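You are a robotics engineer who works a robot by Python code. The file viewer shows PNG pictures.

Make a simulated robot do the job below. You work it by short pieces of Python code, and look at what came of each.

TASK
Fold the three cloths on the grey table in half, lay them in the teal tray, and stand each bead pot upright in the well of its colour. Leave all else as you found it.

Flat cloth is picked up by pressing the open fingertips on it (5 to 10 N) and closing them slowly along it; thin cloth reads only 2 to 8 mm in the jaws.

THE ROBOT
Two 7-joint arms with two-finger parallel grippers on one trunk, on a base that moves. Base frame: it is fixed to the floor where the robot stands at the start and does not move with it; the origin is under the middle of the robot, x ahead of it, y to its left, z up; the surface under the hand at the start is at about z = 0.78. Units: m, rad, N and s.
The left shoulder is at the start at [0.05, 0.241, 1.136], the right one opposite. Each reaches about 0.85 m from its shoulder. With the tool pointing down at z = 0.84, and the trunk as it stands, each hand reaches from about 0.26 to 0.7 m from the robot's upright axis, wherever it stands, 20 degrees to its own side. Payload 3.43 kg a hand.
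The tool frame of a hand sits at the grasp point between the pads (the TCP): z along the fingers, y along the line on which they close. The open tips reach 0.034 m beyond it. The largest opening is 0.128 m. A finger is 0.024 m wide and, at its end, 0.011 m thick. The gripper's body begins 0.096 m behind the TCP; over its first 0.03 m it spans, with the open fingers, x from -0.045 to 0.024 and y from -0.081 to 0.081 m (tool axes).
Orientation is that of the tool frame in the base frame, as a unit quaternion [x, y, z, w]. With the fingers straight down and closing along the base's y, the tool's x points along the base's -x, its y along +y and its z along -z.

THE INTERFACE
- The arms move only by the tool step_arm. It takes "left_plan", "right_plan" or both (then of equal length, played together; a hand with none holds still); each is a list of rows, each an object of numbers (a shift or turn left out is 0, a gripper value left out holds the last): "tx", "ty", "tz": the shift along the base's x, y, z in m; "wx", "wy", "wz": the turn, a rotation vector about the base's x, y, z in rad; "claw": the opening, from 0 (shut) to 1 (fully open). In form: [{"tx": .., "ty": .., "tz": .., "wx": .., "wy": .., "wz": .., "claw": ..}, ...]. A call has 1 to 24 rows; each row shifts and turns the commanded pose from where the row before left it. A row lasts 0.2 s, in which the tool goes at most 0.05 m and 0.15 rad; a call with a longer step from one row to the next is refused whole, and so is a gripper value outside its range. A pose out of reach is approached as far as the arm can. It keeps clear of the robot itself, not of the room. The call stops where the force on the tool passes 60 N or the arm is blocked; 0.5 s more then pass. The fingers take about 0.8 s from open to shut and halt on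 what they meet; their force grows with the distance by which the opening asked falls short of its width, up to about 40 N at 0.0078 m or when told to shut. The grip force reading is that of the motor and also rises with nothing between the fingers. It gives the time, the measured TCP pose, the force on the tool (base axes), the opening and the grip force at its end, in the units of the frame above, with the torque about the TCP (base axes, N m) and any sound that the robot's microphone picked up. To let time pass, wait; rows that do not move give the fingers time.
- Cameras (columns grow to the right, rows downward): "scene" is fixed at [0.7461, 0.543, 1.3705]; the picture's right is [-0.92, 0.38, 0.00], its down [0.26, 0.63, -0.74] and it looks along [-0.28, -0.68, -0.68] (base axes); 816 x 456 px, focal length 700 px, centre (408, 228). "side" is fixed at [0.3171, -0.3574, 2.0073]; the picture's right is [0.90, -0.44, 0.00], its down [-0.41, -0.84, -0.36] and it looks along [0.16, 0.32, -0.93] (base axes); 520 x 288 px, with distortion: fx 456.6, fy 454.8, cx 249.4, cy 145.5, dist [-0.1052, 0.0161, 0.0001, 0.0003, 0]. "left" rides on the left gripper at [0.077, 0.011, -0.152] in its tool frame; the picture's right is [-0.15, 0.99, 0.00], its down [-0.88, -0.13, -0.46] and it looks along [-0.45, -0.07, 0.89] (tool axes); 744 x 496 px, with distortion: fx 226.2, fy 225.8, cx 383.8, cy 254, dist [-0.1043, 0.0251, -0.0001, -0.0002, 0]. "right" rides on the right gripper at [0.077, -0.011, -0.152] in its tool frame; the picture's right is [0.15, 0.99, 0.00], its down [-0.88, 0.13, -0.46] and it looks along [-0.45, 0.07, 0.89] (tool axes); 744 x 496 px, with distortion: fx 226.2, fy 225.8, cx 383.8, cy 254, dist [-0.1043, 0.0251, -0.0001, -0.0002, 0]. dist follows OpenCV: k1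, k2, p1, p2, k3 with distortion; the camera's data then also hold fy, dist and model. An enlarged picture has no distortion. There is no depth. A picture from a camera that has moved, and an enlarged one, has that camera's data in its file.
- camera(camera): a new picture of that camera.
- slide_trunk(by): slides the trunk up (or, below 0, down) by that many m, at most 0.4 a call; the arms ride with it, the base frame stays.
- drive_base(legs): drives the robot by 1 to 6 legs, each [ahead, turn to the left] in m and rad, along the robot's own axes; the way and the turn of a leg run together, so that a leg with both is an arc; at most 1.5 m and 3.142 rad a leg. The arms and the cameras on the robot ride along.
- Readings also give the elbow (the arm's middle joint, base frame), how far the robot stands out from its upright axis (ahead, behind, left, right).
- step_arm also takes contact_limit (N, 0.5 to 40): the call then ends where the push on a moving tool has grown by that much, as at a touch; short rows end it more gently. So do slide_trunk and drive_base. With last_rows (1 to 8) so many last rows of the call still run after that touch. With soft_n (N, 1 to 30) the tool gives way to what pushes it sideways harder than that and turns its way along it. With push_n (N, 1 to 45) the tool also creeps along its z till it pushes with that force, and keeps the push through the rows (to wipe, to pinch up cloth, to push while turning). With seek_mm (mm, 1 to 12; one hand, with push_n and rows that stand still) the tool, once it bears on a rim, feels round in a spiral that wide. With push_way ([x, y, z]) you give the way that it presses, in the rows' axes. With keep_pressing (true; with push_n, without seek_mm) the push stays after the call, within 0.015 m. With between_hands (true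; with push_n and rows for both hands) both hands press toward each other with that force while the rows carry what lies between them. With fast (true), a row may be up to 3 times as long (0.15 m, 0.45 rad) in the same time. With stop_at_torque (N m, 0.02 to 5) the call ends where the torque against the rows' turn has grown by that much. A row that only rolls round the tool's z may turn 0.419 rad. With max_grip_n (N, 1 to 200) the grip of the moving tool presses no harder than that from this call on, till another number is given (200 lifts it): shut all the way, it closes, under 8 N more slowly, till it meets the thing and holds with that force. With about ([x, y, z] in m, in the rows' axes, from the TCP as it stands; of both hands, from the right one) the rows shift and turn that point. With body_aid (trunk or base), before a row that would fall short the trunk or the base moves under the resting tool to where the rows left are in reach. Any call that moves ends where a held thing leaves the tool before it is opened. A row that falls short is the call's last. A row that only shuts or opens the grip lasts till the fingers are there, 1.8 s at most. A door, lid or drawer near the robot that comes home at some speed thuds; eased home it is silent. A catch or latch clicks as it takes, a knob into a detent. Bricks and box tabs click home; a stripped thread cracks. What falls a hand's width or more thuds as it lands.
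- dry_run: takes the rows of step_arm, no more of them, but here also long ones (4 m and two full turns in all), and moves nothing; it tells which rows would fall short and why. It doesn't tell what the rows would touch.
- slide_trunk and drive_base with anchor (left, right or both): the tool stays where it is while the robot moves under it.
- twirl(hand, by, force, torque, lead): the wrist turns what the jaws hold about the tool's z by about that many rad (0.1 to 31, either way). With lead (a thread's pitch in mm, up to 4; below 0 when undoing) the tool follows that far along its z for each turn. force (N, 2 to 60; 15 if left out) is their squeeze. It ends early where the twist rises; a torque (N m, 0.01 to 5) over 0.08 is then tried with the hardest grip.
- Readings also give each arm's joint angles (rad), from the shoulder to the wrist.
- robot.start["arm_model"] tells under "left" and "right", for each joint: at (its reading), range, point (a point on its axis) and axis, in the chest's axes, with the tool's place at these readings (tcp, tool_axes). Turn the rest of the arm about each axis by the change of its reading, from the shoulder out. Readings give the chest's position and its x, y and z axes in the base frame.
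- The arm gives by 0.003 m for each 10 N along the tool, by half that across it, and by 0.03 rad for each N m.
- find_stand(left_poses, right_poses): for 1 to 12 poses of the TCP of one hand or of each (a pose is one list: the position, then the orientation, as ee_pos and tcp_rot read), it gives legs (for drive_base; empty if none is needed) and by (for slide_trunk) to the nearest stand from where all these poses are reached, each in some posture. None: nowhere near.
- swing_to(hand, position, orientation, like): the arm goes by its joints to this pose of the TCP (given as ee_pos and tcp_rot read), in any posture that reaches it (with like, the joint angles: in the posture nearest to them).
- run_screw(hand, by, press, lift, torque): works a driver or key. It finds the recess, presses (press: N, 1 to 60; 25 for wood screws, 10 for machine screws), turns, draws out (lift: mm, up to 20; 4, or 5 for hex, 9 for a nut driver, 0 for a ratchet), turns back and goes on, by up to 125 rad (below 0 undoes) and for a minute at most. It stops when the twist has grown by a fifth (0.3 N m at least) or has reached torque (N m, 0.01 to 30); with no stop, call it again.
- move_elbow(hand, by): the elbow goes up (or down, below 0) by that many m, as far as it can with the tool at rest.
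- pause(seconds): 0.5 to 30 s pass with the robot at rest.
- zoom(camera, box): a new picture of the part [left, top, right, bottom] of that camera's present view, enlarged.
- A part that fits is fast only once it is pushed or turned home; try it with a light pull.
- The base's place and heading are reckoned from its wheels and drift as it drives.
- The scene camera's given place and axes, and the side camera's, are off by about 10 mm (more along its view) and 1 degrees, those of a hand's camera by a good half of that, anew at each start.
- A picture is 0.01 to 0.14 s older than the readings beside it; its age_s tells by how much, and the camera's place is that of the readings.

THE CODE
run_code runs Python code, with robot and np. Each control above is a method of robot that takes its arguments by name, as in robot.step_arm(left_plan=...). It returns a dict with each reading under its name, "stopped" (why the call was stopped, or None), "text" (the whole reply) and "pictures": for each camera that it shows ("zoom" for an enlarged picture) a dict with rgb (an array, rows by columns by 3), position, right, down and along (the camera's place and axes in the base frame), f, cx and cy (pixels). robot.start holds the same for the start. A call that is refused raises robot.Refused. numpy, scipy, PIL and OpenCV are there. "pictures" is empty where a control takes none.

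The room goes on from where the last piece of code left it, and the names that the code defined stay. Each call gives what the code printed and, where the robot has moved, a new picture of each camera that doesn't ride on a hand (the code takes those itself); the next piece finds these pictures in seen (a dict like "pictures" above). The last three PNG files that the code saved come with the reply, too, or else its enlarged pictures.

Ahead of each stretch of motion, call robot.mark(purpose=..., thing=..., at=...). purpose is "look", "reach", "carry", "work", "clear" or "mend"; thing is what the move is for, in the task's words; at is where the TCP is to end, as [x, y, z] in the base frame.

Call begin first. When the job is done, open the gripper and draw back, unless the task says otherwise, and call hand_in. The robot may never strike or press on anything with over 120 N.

Request:
begin()

```text
The code runs in /workdir/runs/start0.
time: 0.0
left_ee_pos: [0.4976, 0.1617, 1.0288]
left_tcp_rot: [-0.002, 1.0, -0.001, 0.001]
left_ft_force: [0.0, 0.0, 0.0]
left_ft_torque: [0.0, 0.0, 0.0]
left_opening: 0.128
left_gripper_force: 0.0
left_joint angles: [1.843, 0.571, -1.559, 1.508, -1.351, 1.74, -2.18]
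left_elbow: [0.312, 0.392, 1.209]
right_ee_pos: [0.3392, -0.1547, 1.015]
right_tcp_rot: [0.001, 1.0, 0.001, 0.0]
right_ft_force: [0.0, 0.0, 0.0]
right_ft_torque: [0.0, 0.0, 0.0]
right_opening: 0.128
right_gripper_force: 0.0
right_joint angles: [1.883, 0.782, -1.497, 2.161, -1.22, 1.684, -1.731]
right_elbow: [0.272, -0.445, 1.209]
trunk travel left (down, up): [-0.307, 0.094]
robot x, y, heading: [0.002, -0.0046, -0.0]
stands out: [0.54, 0.28, 0.45, 0.5]
chest position: [0.0, 0.0, 1.1359]
chest axes: [[1.0, 0.0, 0.0], [0.0, 1.0, 0.0], [0.0, 0.0, 1.0]]
at 0 s; pictures: scene, side
```

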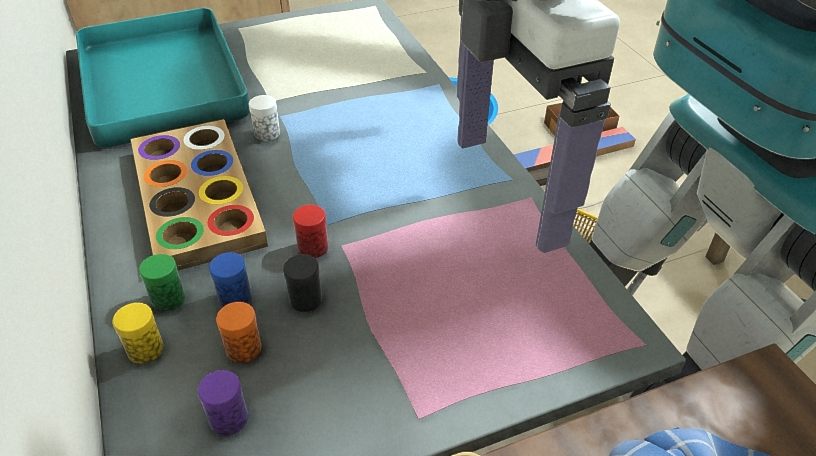

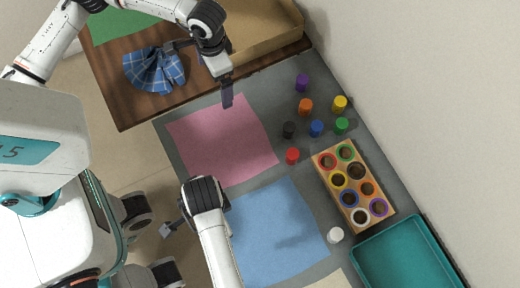

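```python
import numpy as np, cv2
from PIL import Image
print(robot.start.keys())
for k,v in robot.start.items():
    if k not in ('pictures','text'): print(k, v)
P={}
for c in ['scene','side','left','right']:
    r=robot.camera(camera=c)
    p=r['pictures'][c]; P[c]=p
    print(c,{k:v for k,v in p.items() if k!='rgb'})
    Image.fromarray(p['rgb']).save(f'{c}0.png')
import os; print(os.getcwd())
```

```text
dict_keys(['stopped', 'text', 'time', 'left_ee_pos', 'left_tcp_rot', 'left_ft_force', 'left_ft_torque', 'left_opening', 'left_gripper_force', 'left_joint angles', 'left_elbow', 'right_ee_pos', 'right_tcp_rot', 'right_ft_force', 'right_ft_torque', 'right_opening', 'right_gripper_force', 'right_joint angles', 'right_elbow', 'trunk travel left (down, up)', 'robot x, y, heading', 'stands out', 'chest position', 'chest axes', 'pictures', 'arm_model'])
stopped None
time 0.0
left_ee_pos [0.4976, 0.1617, 1.0288]
left_tcp_rot [-0.002, 1.0, -0.001, 0.001]
left_ft_force [0.0, 0.0, 0.0]
left_ft_torque [0.0, 0.0, 0.0]
left_opening 0.128
left_gripper_force 0.0
left_joint angles [1.843, 0.571, -1.559, 1.508, -1.351, 1.74, -2.18]
left_elbow [0.312, 0.392, 1.209]
right_ee_pos [0.3392, -0.1547, 1.015]
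right_tcp_rot [0.001, 1.0, 0.001, 0.0]
right_ft_force [0.0, 0.0, 0.0]
right_ft_torque [0.0, 0.0, 0.0]
right_opening 0.128
right_gripper_force 0.0
right_joint angles [1.883, 0.782, -1.497, 2.161, -1.22, 1.684, -1.731]
right_elbow [0.272, -0.445, 1.209]
trunk travel left (down, up) [-0.307, 0.094]
robot x, y, heading [0.002, -0.0046, -0.0]
stands out [0.54, 0.28, 0.45, 0.5]
chest position [0.0, 0.0, 1.1359]
chest axes [[1.0, 0.0, 0.0], [0.0, 1.0, 0.0], [0.0, 0.0, 1.0]]
arm_model {'left': {'at': [1.84289, 0.57107, -1.55858, 1.50814, -1.35054, 1.74062, -2.18061], 'range': [[-1.15192, 2.96706], [-0.40143, 2.56563], [-2.56563, 2.56563], [0.03491, 2.51327], [-2.86234, 2.86234], [-2.00713, 2.00713], [-3.00197, 3.00197]], 'point': [[0.05, 0.1767, 0.0], [0.05, 0.2411, 0.0], [0.1254, 0.2914, 0.021], [0.3116, 0.3919, 0.0732], [0.3815, 0.3264, 0.094], [0.4972, 0.162, 0.1288], [0.4973, 0.1619, 0.0738]], 'axis': [[0.0, -1.0, 0.0], [-0.2688, 0.0, 0.9632], [-0.8104, -0.5405, -0.2261], [0.2752, -0.0103, -0.9613], [-0.567, 0.8058, -0.1709], [0.8177, 0.5756, 0.0006], [-0.0016, 0.0013, 1.0]], 'slides': [False, False, False, False, False, False, False], 'tcp': [0.4976, 0.1617, -0.1072], 'tool_axes': [[-1.0, -0.0035, -0.0016], [-0.0034, 1.0, -0.0013], [0.0016, -0.0013, -1.0]]}, 'right': {'at': [1.88391, 0.78121, -1.49802, 2.15984, -1.22068, 1.68512, -1.73154], 'range': [[-1.15192, 2.96706], [-0.40143, 2.56563], [-2.56563, 2.56563], [0.03491, 2.51327], [-2.86234, 2.86234], [-2.00713, 2.00713], [-3.00197, 3.00197]], 'point': [[0.05, -0.1768, 0.0], [0.05, -0.2412, 0.0], [0.1128, -0.3066, 0.0203], [0.2723, -0.4453, 0.0735], [0.3062, -0.355, 0.0915], [0.3392, -0.1551, 0.1151], [0.3392, -0.155, 0.0601]], 'axis': [[0.0, -1.0, 0.0], [0.3081, 0.0, -0.9514], [0.6755, -0.7041, 0.2188], [-0.356, -0.0517,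 0.9331], [0.1615, 0.98, 0.1159], [-0.9867, 0.1626, 0.0002], [0.0001, 0.0019, -1.0]], 'slides': [False, False, False, False, False, False, False], 'tcp': [0.3392, -0.1546, -0.1209], 'tool_axes': [[-1.0, 0.0025, -0.0001], [0.0025, 1.0, 0.0019], [0.0001, 0.0019, -1.0]]}}
scene {'position': array([0.7461, 0.543 , 1.3705]), 'right': array([-0.9248,  0.3805,  0.    ]), 'down': array([ 0.2579,  0.6266, -0.7354]), 'along': array([-0.2799, -0.6801, -0.6776]), 'f': 700.1, 'cx': 408.0, 'cy': 228.0, 'age_s': 0.046}
side {'position': array([ 0.3171, -0.3574,  2.0073]), 'right': array([ 0.8968, -0.4424,  0.    ]), 'down': array([-0.4129, -0.8372, -0.3587]), 'along': array([ 0.1587,  0.3217, -0.9335]), 'f': 456.6, 'cx': 249.4, 'cy': 145.5, 'fy': 454.8, 'dist': array([-1.052e-01,  1.610e-02,  1.000e-04,  3.000e-04,  0.000e+00]), 'model': 'radial', 'age_s': 0.04}
left {'position': array([0.4197, 0.1734, 1.181 ]), 'right': array([ 0.1422,  0.9898, -0.001 ]), 'down': array([ 0.8802, -0.1259,  0.4576]), 'along': array([ 0.4528, -0.066 , -0.8892]), 'f': 226.2, 'cx': 383.8, 'cy': 254.0, 'fy': 225.8, 'dist': array([-1.043e-01,  2.510e-02, -1.000e-04, -2.000e-04,  0.000e+00]), 'model': 'radial', 'age_s': 0.035}
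right {'position': array([ 0.2611, -0.1657,  1.1671]), 'right': array([-0.1448,  0.9895,  0.0019]), 'down': array([0.8805, 0.128 , 0.4564]), 'along': array([ 0.4513,  0.0678, -0.8898]), 'f': 226.2, 'cx': 383.8, 'cy': 254.0, 'fy': 225.8, 'dist': array([-1.043e-01,  2.510e-02, -1.000e-04, -2.000e-04,  0.000e+00]), 'model': 'radial', 'age_s': 0.019}
/workdir/runs/start0
at 0 s; pictures: side0.png, left0.png, right0.png
```

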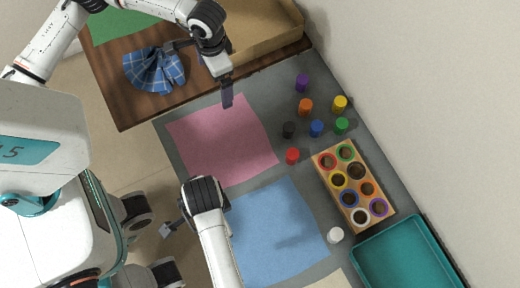

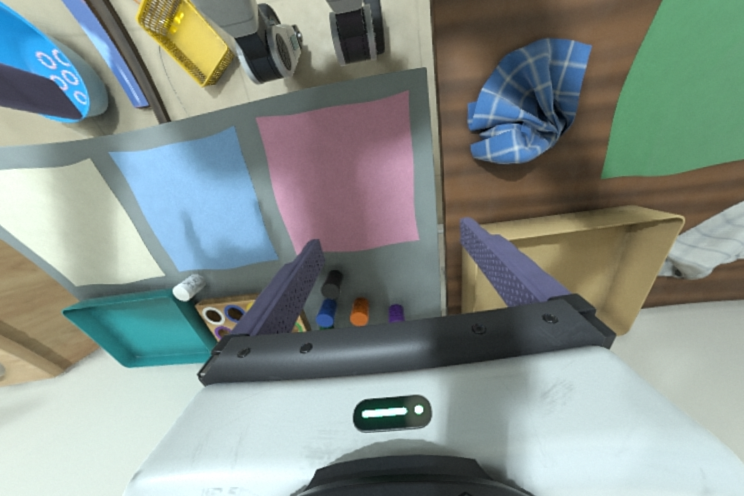

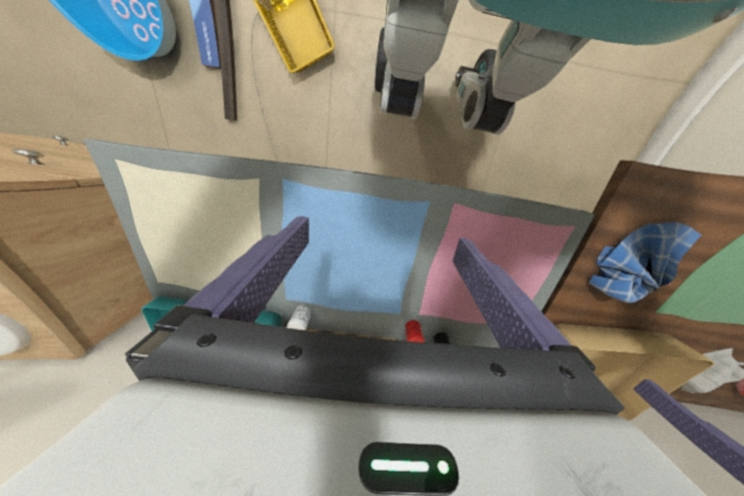

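```python
def ray(p,u,v):
    f=p['f']; fy=p.get('fy',f)
    if 'dist' in p and p['dist'] is not None:
        K=np.array([[f,0,p['cx']],[0,fy,p['cy']],[0,0,1.]])
        xy=cv2.undistortPointsIter(np.array([[[u,v]]],float),K,np.array(p['dist'],float),None,None,(3,100,1e-9))[0,0]
    else: xy=((u-p['cx'])/f,(v-p['cy'])/fy)
    d=np.array(p['along'])+xy[0]*np.array(p['right'])+xy[1]*np.array(p['down'])
    return d/np.linalg.norm(d)
def bp(p,u,v,z):
    d=ray(p,u,v); o=np.array(p['position']); return o+d*(z-o[2])/d[2]
def proj(p,X):
    X=np.atleast_2d(np.array(X,float))-np.array(p['position'])
    zc=X@np.array(p['along']); x=X@np.array(p['right'])/zc; y=X@np.array(p['down'])/zc
    if 'dist' in p and p['dist'] is not None:
        k1,k2,p1,p2,k3=p['dist']; r2=x*x+y*y; s=1+k1*r2+k2*r2*r2+k3*r2**3
        x,y=x*s+2*p1*x*y+p2*(r2+2*x*x), y*s+p1*(r2+2*y*y)+2*p2*x*y
    return np.stack([p['f']*x+p['cx'],p.get('fy',p['f'])*y+p['cy']],1)
def tri(obs):
    A=np.zeros((3,3));b=np.zeros(3)
    for p,u,v in obs:
        d=ray(p,u,v);M=np.eye(3)-np.outer(d,d);A+=M;b+=M@np.array(p['position'])
    return np.linalg.solve(A,b)
def ortho(p,z,x0,x1,y0,y1,s=1000,grid=0.05):
    # picture: up = +x, left=+y
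    H=int((x1-x0)*s);W=int((y1-y0)*s)
    xs=x1-(np.arange(H)+.5)/s; ys=y1-(np.arange(W)+.5)/s
    X,Y=np.meshgrid(xs,ys,indexing='ij')
    pts=np.stack([X.ravel(),Y.ravel(),np.full(X.size,z)],1)
    uv=proj(p,pts).reshape(H,W,2).astype(np.float32)
    im=cv2.remap(np.ascontiguousarray(p['rgb']),uv[...,0]-0.0,uv[...,1]-0.0,cv2.INTER_CUBIC)
    if grid:
        ov=im.copy()
        for x in np.arange(np.ceil(x0/grid)*grid,x1,grid):
            r=int((x1-x)*s); cv2.line(ov,(0,r),(W,r),(0,0,0),1); cv2.putText(im,f'{x:.2f}',(2,r-2),0,0.4,(255,0,0),1);cv2.putText(ov,f'{x:.2f}',(2,r-2),0,0.4,(255,0,0),1)
        for y in np.arange(np.ceil(y0/grid)*grid,y1,grid):
            c=int((y1-y)*s); cv2.line(ov,(c,0),(c,H),(0,0,0),1); cv2.putText(im,f'{y:.2f}',(c+2,12),0,0.4,(255,0,0),1);cv2.putText(ov,f'{y:.2f}',(c+2,12),0,0.4,(255,0,0),1)
        im=cv2.addWeighted(im,0.7,ov,0.3,0)
    return im
def save(im,n): Image.fromarray(im).save(n)
save(ortho(P['scene'],0.78,0.2,0.9,-0.9,0.4),'o1.png')
save(ortho(P['side'],0.78,0.2,0.9,-0.9,0.4),'o2.png')
save(np.vstack([ortho(P['left'],0.78,0.2,0.9,-0.9,0.4),ortho(P['right'],0.78,0.2,0.9,-0.9,0.4)]),'o3.png')
```

```text
at 0 s; pictures: o1.png, o2.png, o3.png
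```

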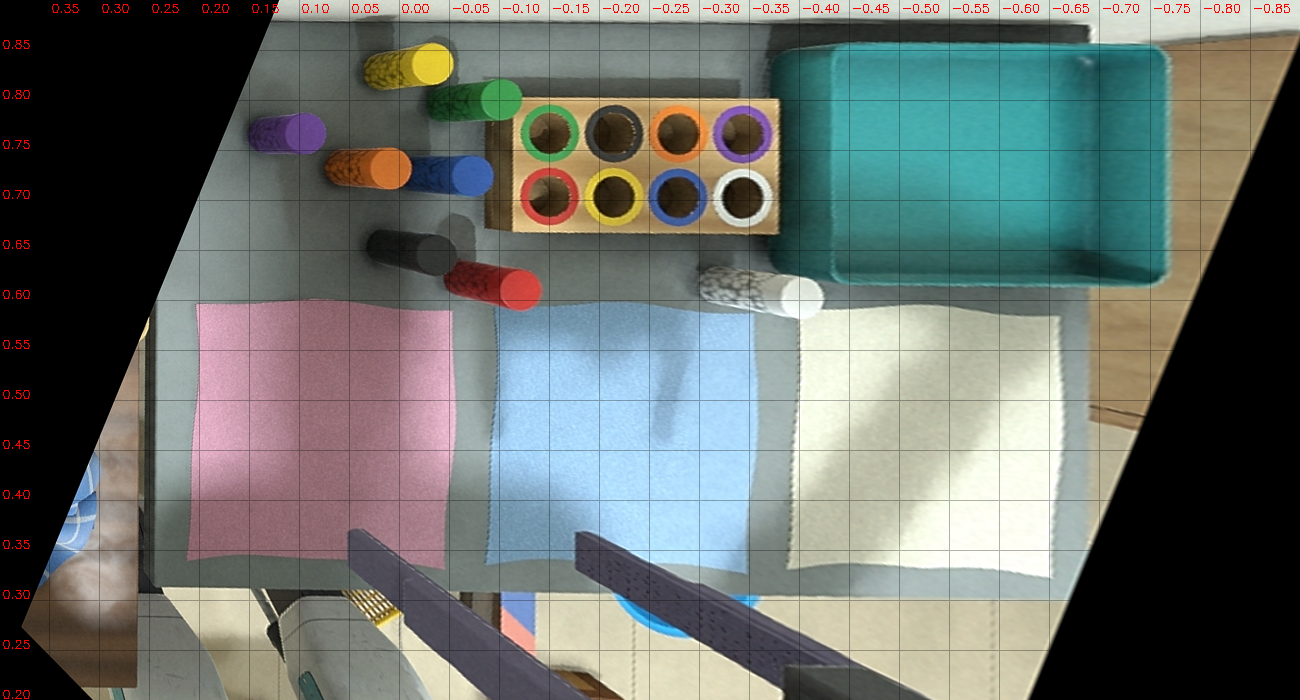

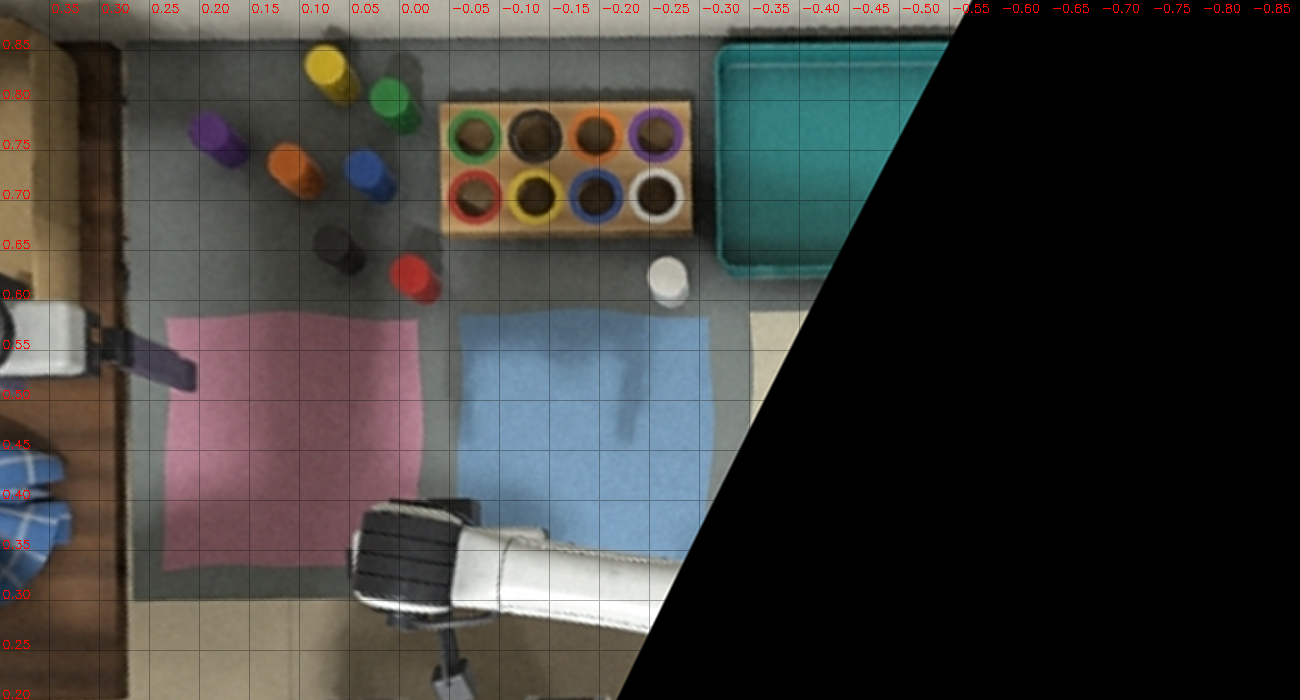

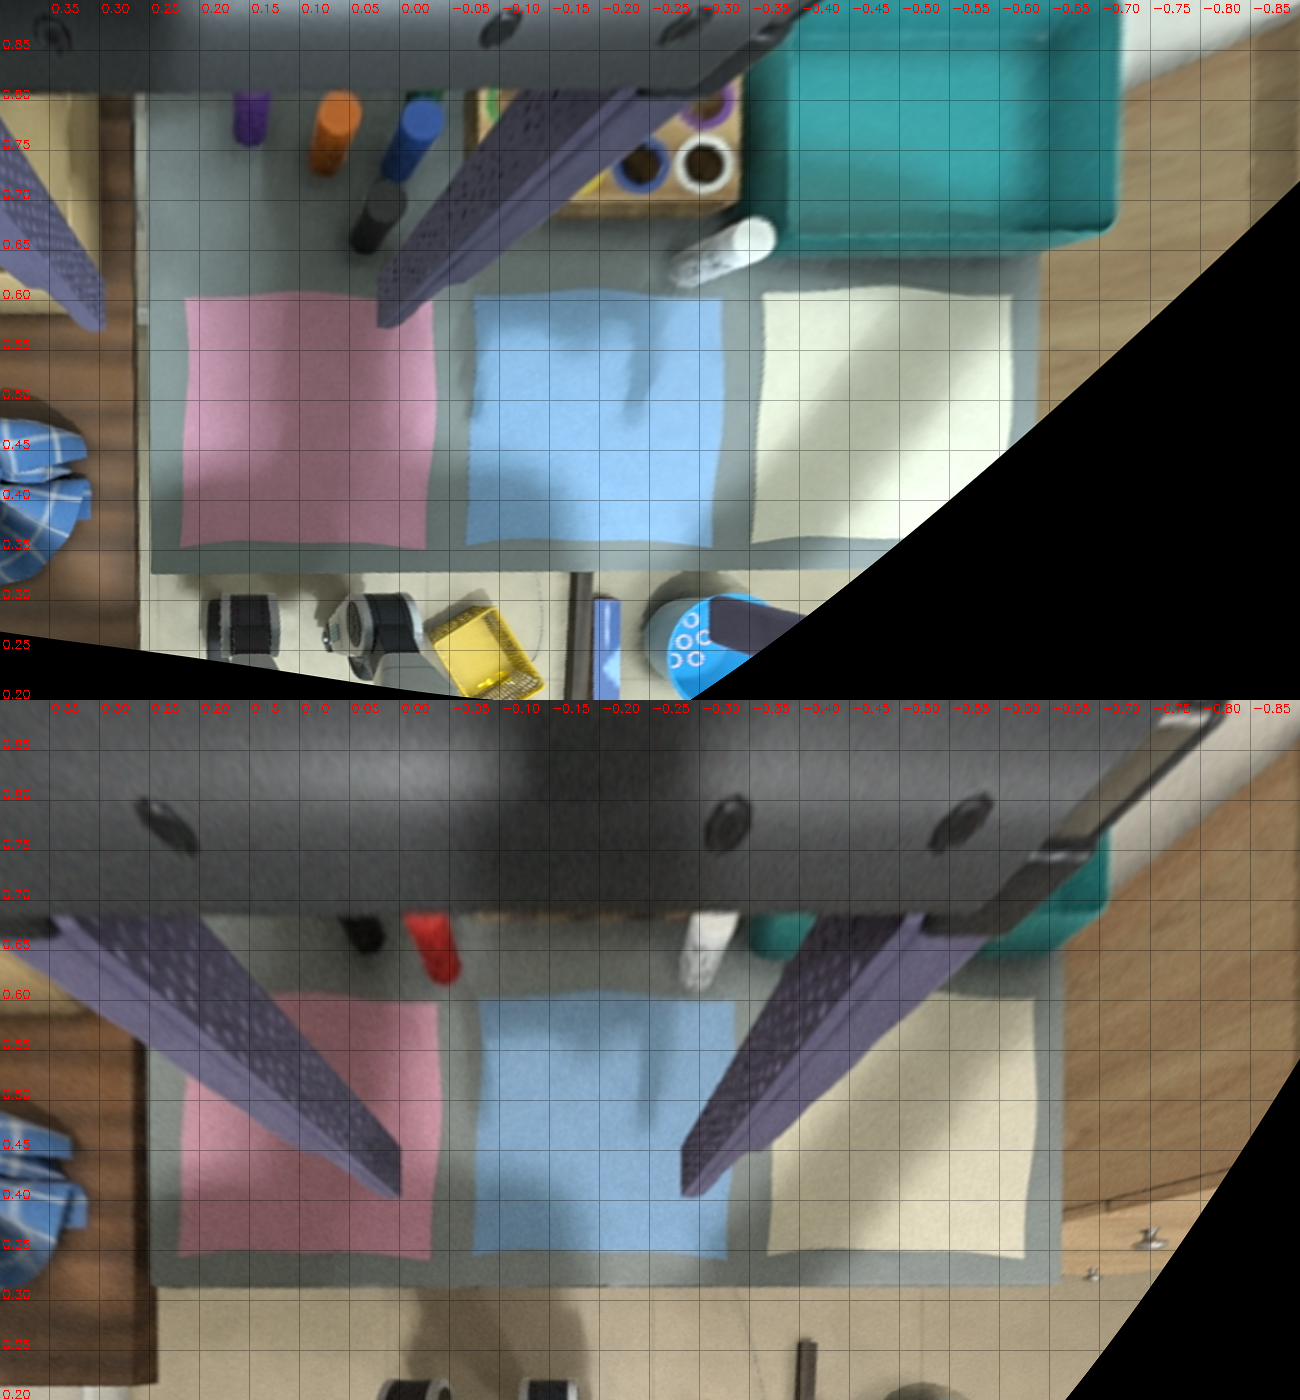

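```python
def zoom(c,box,name=None):
    r=robot.zoom(camera=c,box=list(box)); p=r['pictures']['zoom']
    if name: save(p['rgb'],name)
    return p
z1=zoom('scene',[90,90,360,290],'z1.png')
print({k:v for k,v in z1.items() if k!='rgb'}, z1['rgb'].shape)
z2=zoom('scene',[90,230,360,450],'z2.png')
print({k:v for k,v in z2.items() if k!='rgb'}, z2['rgb'].shape)
z3=zoom('side',[260,60,420,250],'z3.png')
print({k:v for k,v in z3.items() if k!='rgb'}, z3['rgb'].shape)
```

```text
{'position': array([0.7461, 0.543 , 1.3705]), 'right': array([-0.9248,  0.3805,  0.    ]), 'down': array([ 0.2579,  0.6266, -0.7354]), 'along': array([-0.2799, -0.6801, -0.6776]), 'f': 1596.1, 'cx': 825.2, 'cy': 314.6, 'age_s': 0.046} (456, 816, 3)
{'position': array([0.7461, 0.543 , 1.3705]), 'right': array([-0.9248,  0.3805,  0.    ]), 'down': array([ 0.2579,  0.6266, -0.7354]), 'along': array([-0.2799, -0.6801, -0.6776]), 'f': 1451.0, 'cx': 787.3, 'cy': -4.1, 'age_s': 0.046} (456, 816, 3)
{'position': array([ 0.3171, -0.3574,  2.0073]), 'right': array([ 0.8968, -0.4424,  0.    ]), 'down': array([-0.4129, -0.8372, -0.3587]), 'along': array([ 0.1587,  0.3217, -0.9335]), 'f': 678.2, 'cx': 122.8, 'cy': 129.7, 'age_s': 0.04} (289, 520, 3)
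at 0 s; pictures: z1.png, z2.png, z3.png
```

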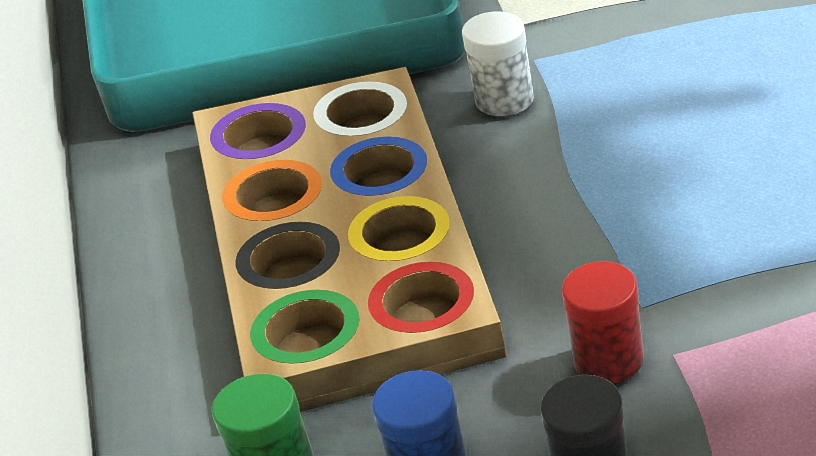

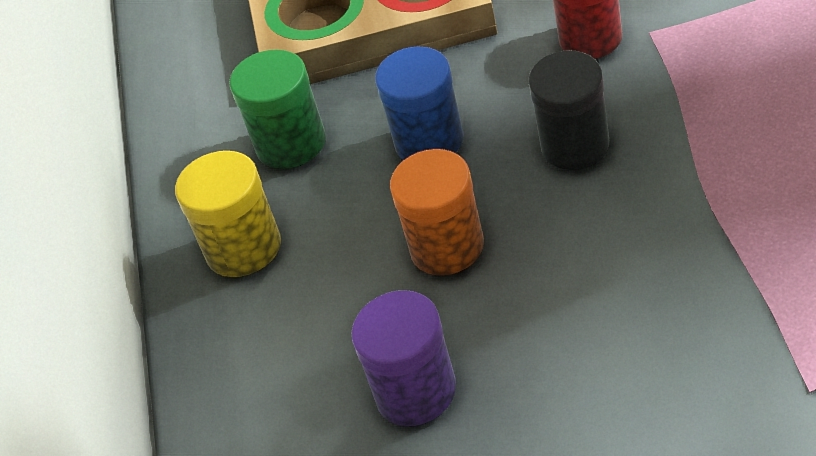

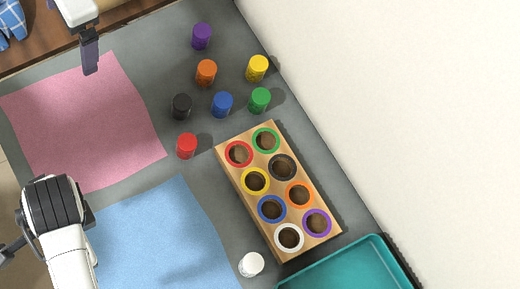

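```python
SZ={'scene':(816,456),'side':(520,288),'left':(744,496),'right':(744,496)}
def mosaic(c,k=3,box=None):
    W,H=SZ[c]
    if box is None: box=[0,0,W,H]
    tw,th=W/k,H/k
    xs=np.arange(box[0],box[2]-1,tw*0.8); ys=np.arange(box[1],box[3]-1,th*0.8)
    tiles=[]
    for y in ys:
        for x in xs:
            x0=min(x,W-tw); y0=min(y,H-th)
            tiles.append(zoom(c,[int(x0),int(y0),int(x0+tw),int(y0+th)]))
    return tiles
def stitch(tiles,f):
    ext=np.array([[(-t['cx'])/t['f'],(-t['cy'])/t['f'],(t['rgb'].shape[1]-t['cx'])/t['f'],(t['rgb'].shape[0]-t['cy'])/t['f']] for t in tiles])
    a0,b0=ext[:,0].min(),ext[:,1].min(); a1,b1=ext[:,2].max(),ext[:,3].max()
    W=int((a1-a0)*f);H=int((b1-b0)*f); cx=-a0*f; cy=-b0*f
    acc=np.zeros((H,W,3),np.float32);ws=np.zeros((H,W),np.float32)
    for t in tiles:
        s=f/t['f']; M=np.array([[s,0,(0.5-t['cx'])*s+cx-0.5],[0,s,(0.5-t['cy'])*s+cy-0.5]])
        h,w=t['rgb'].shape[:2]
        wt=np.minimum.outer(np.minimum(np.arange(h),np.arange(h)[::-1]),np.minimum(np.arange(w),np.arange(w)[::-1])).astype(np.float32)
        wt=cv2.warpAffine(wt,M,(W,H))**2
        acc+=cv2.warpAffine(t['rgb'].astype(np.float32),M,(W,H),flags=cv2.INTER_CUBIC,borderMode=cv2.BORDER_REPLICATE)*wt[...,None];ws+=wt
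    im=np.clip(acc/np.maximum(ws,1e-6)[...,None],0,255).astype(np.uint8)
    t=tiles[0]
    # cx,cy in array index convention
    return dict(rgb=im,position=np.array(t['position']),right=np.array(t['right']),down=np.array(t['down']),along=np.array(t['along']),f=f,cx=cx-0.5,cy=cy-0.5)
import time
t0=time.time()
M={}
M['scene']=stitch(mosaic('scene',3),2100.)
print(time.time()-t0)
M['side']=stitch(mosaic('side',4,[130,30,480,288]),1800.)
print(time.time()-t0)
for c in M: print(M[c]['rgb'].shape); save(M[c]['rgb'],f'm_{c}.png')
```

```text
11.226547479629517
18.436752557754517
(1367, 2447, 3)
(1073, 1603, 3)
at 0 s; pictures: m_side.png
```

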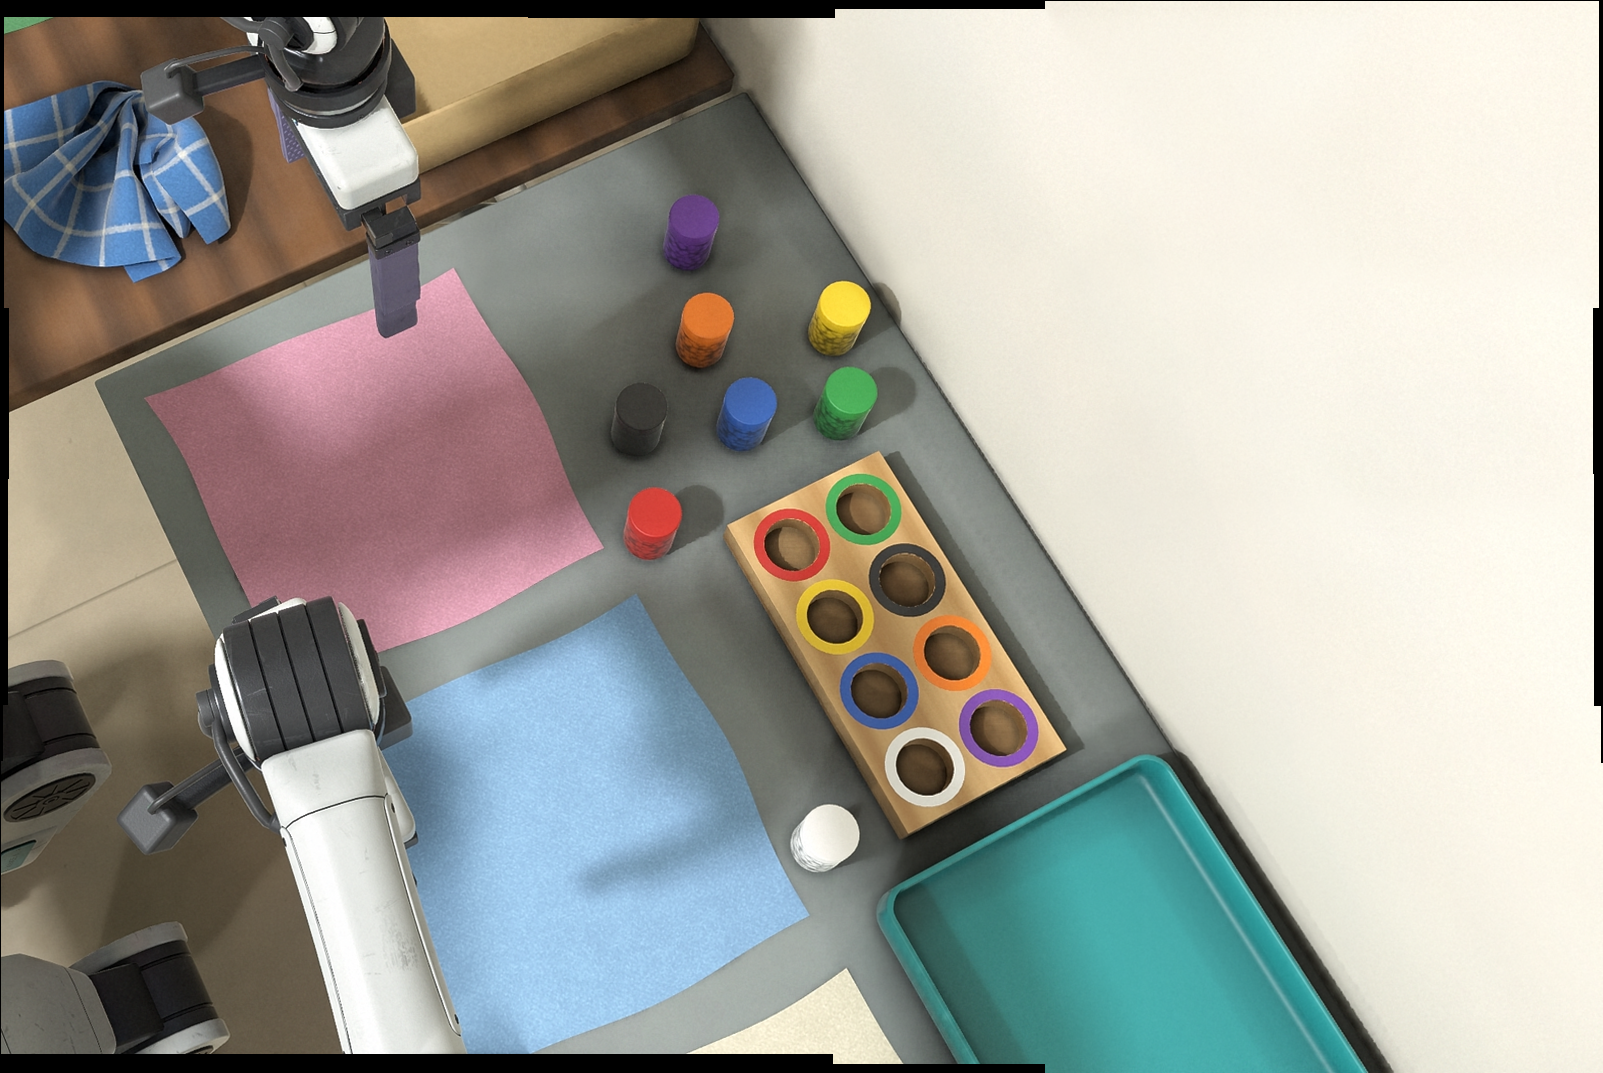

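View /workdir/runs/start0/m_scene.png

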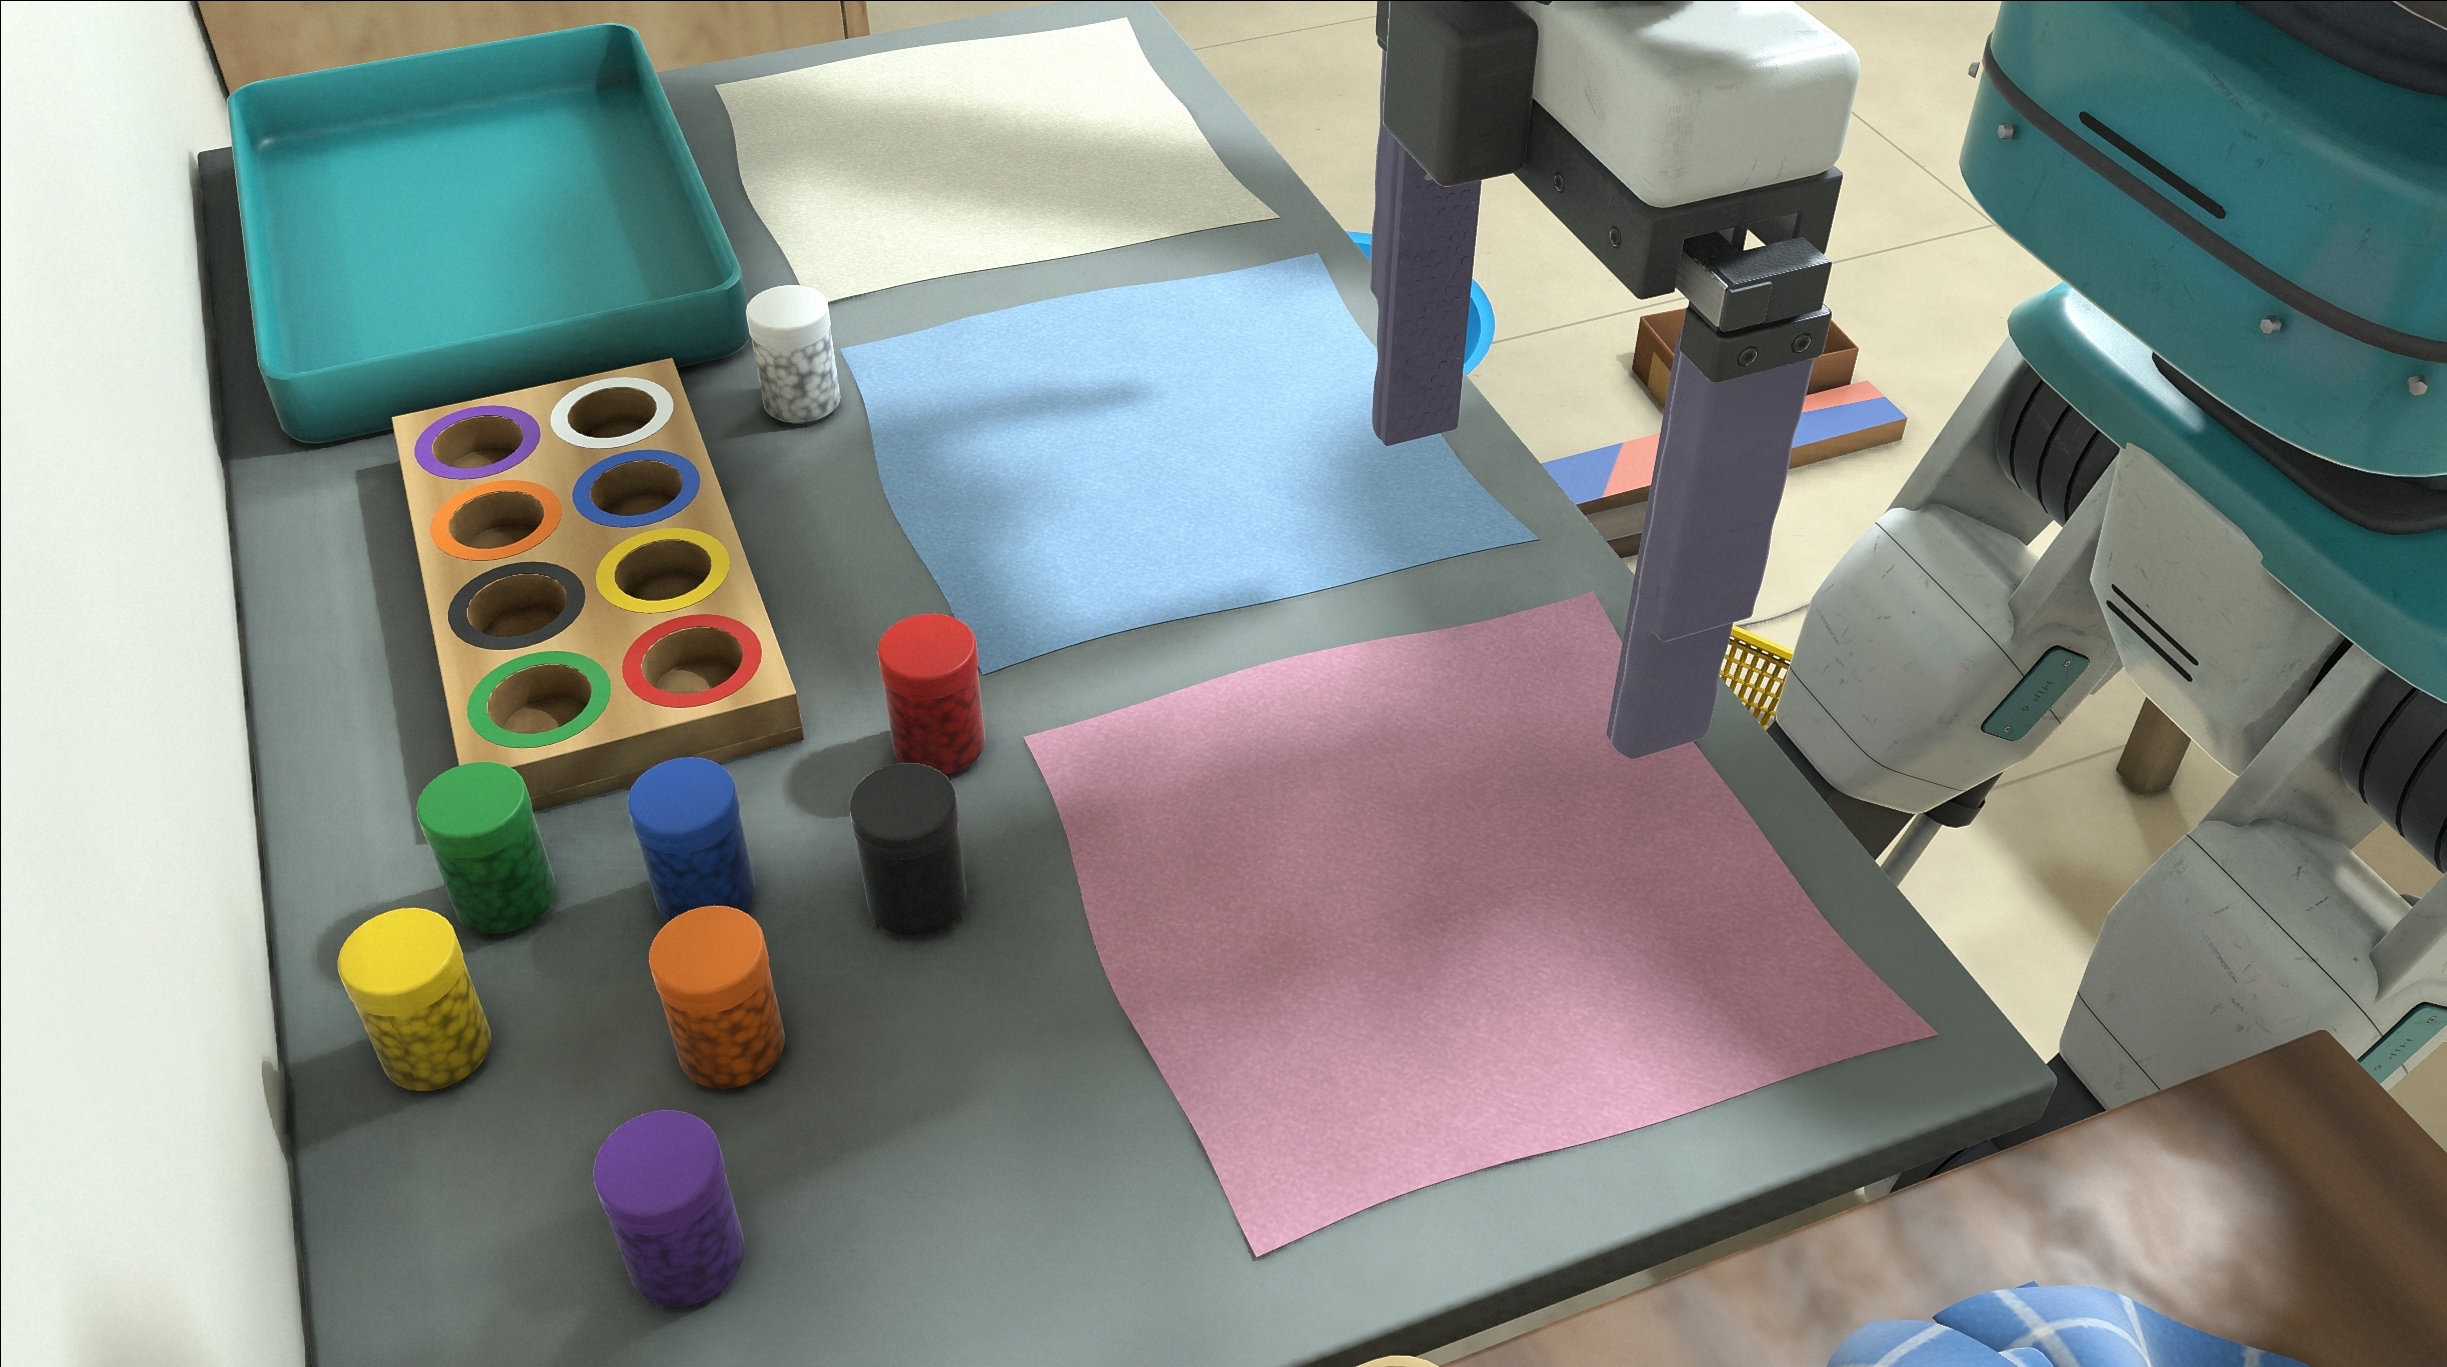

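```python
M['left']=stitch(mosaic('left',3,[0,20,520,380]),680.)
M['right']=stitch(mosaic('right',3,[60,120,650,360]),680.)
for c in ['left','right']: print(M[c]['rgb'].shape); save(M[c]['rgb'],f'm_{c}.png')
```

```text
(1445, 2141, 3)
(1016, 2158, 3)
at 0 s; pictures: none, as the robot has not moved
```

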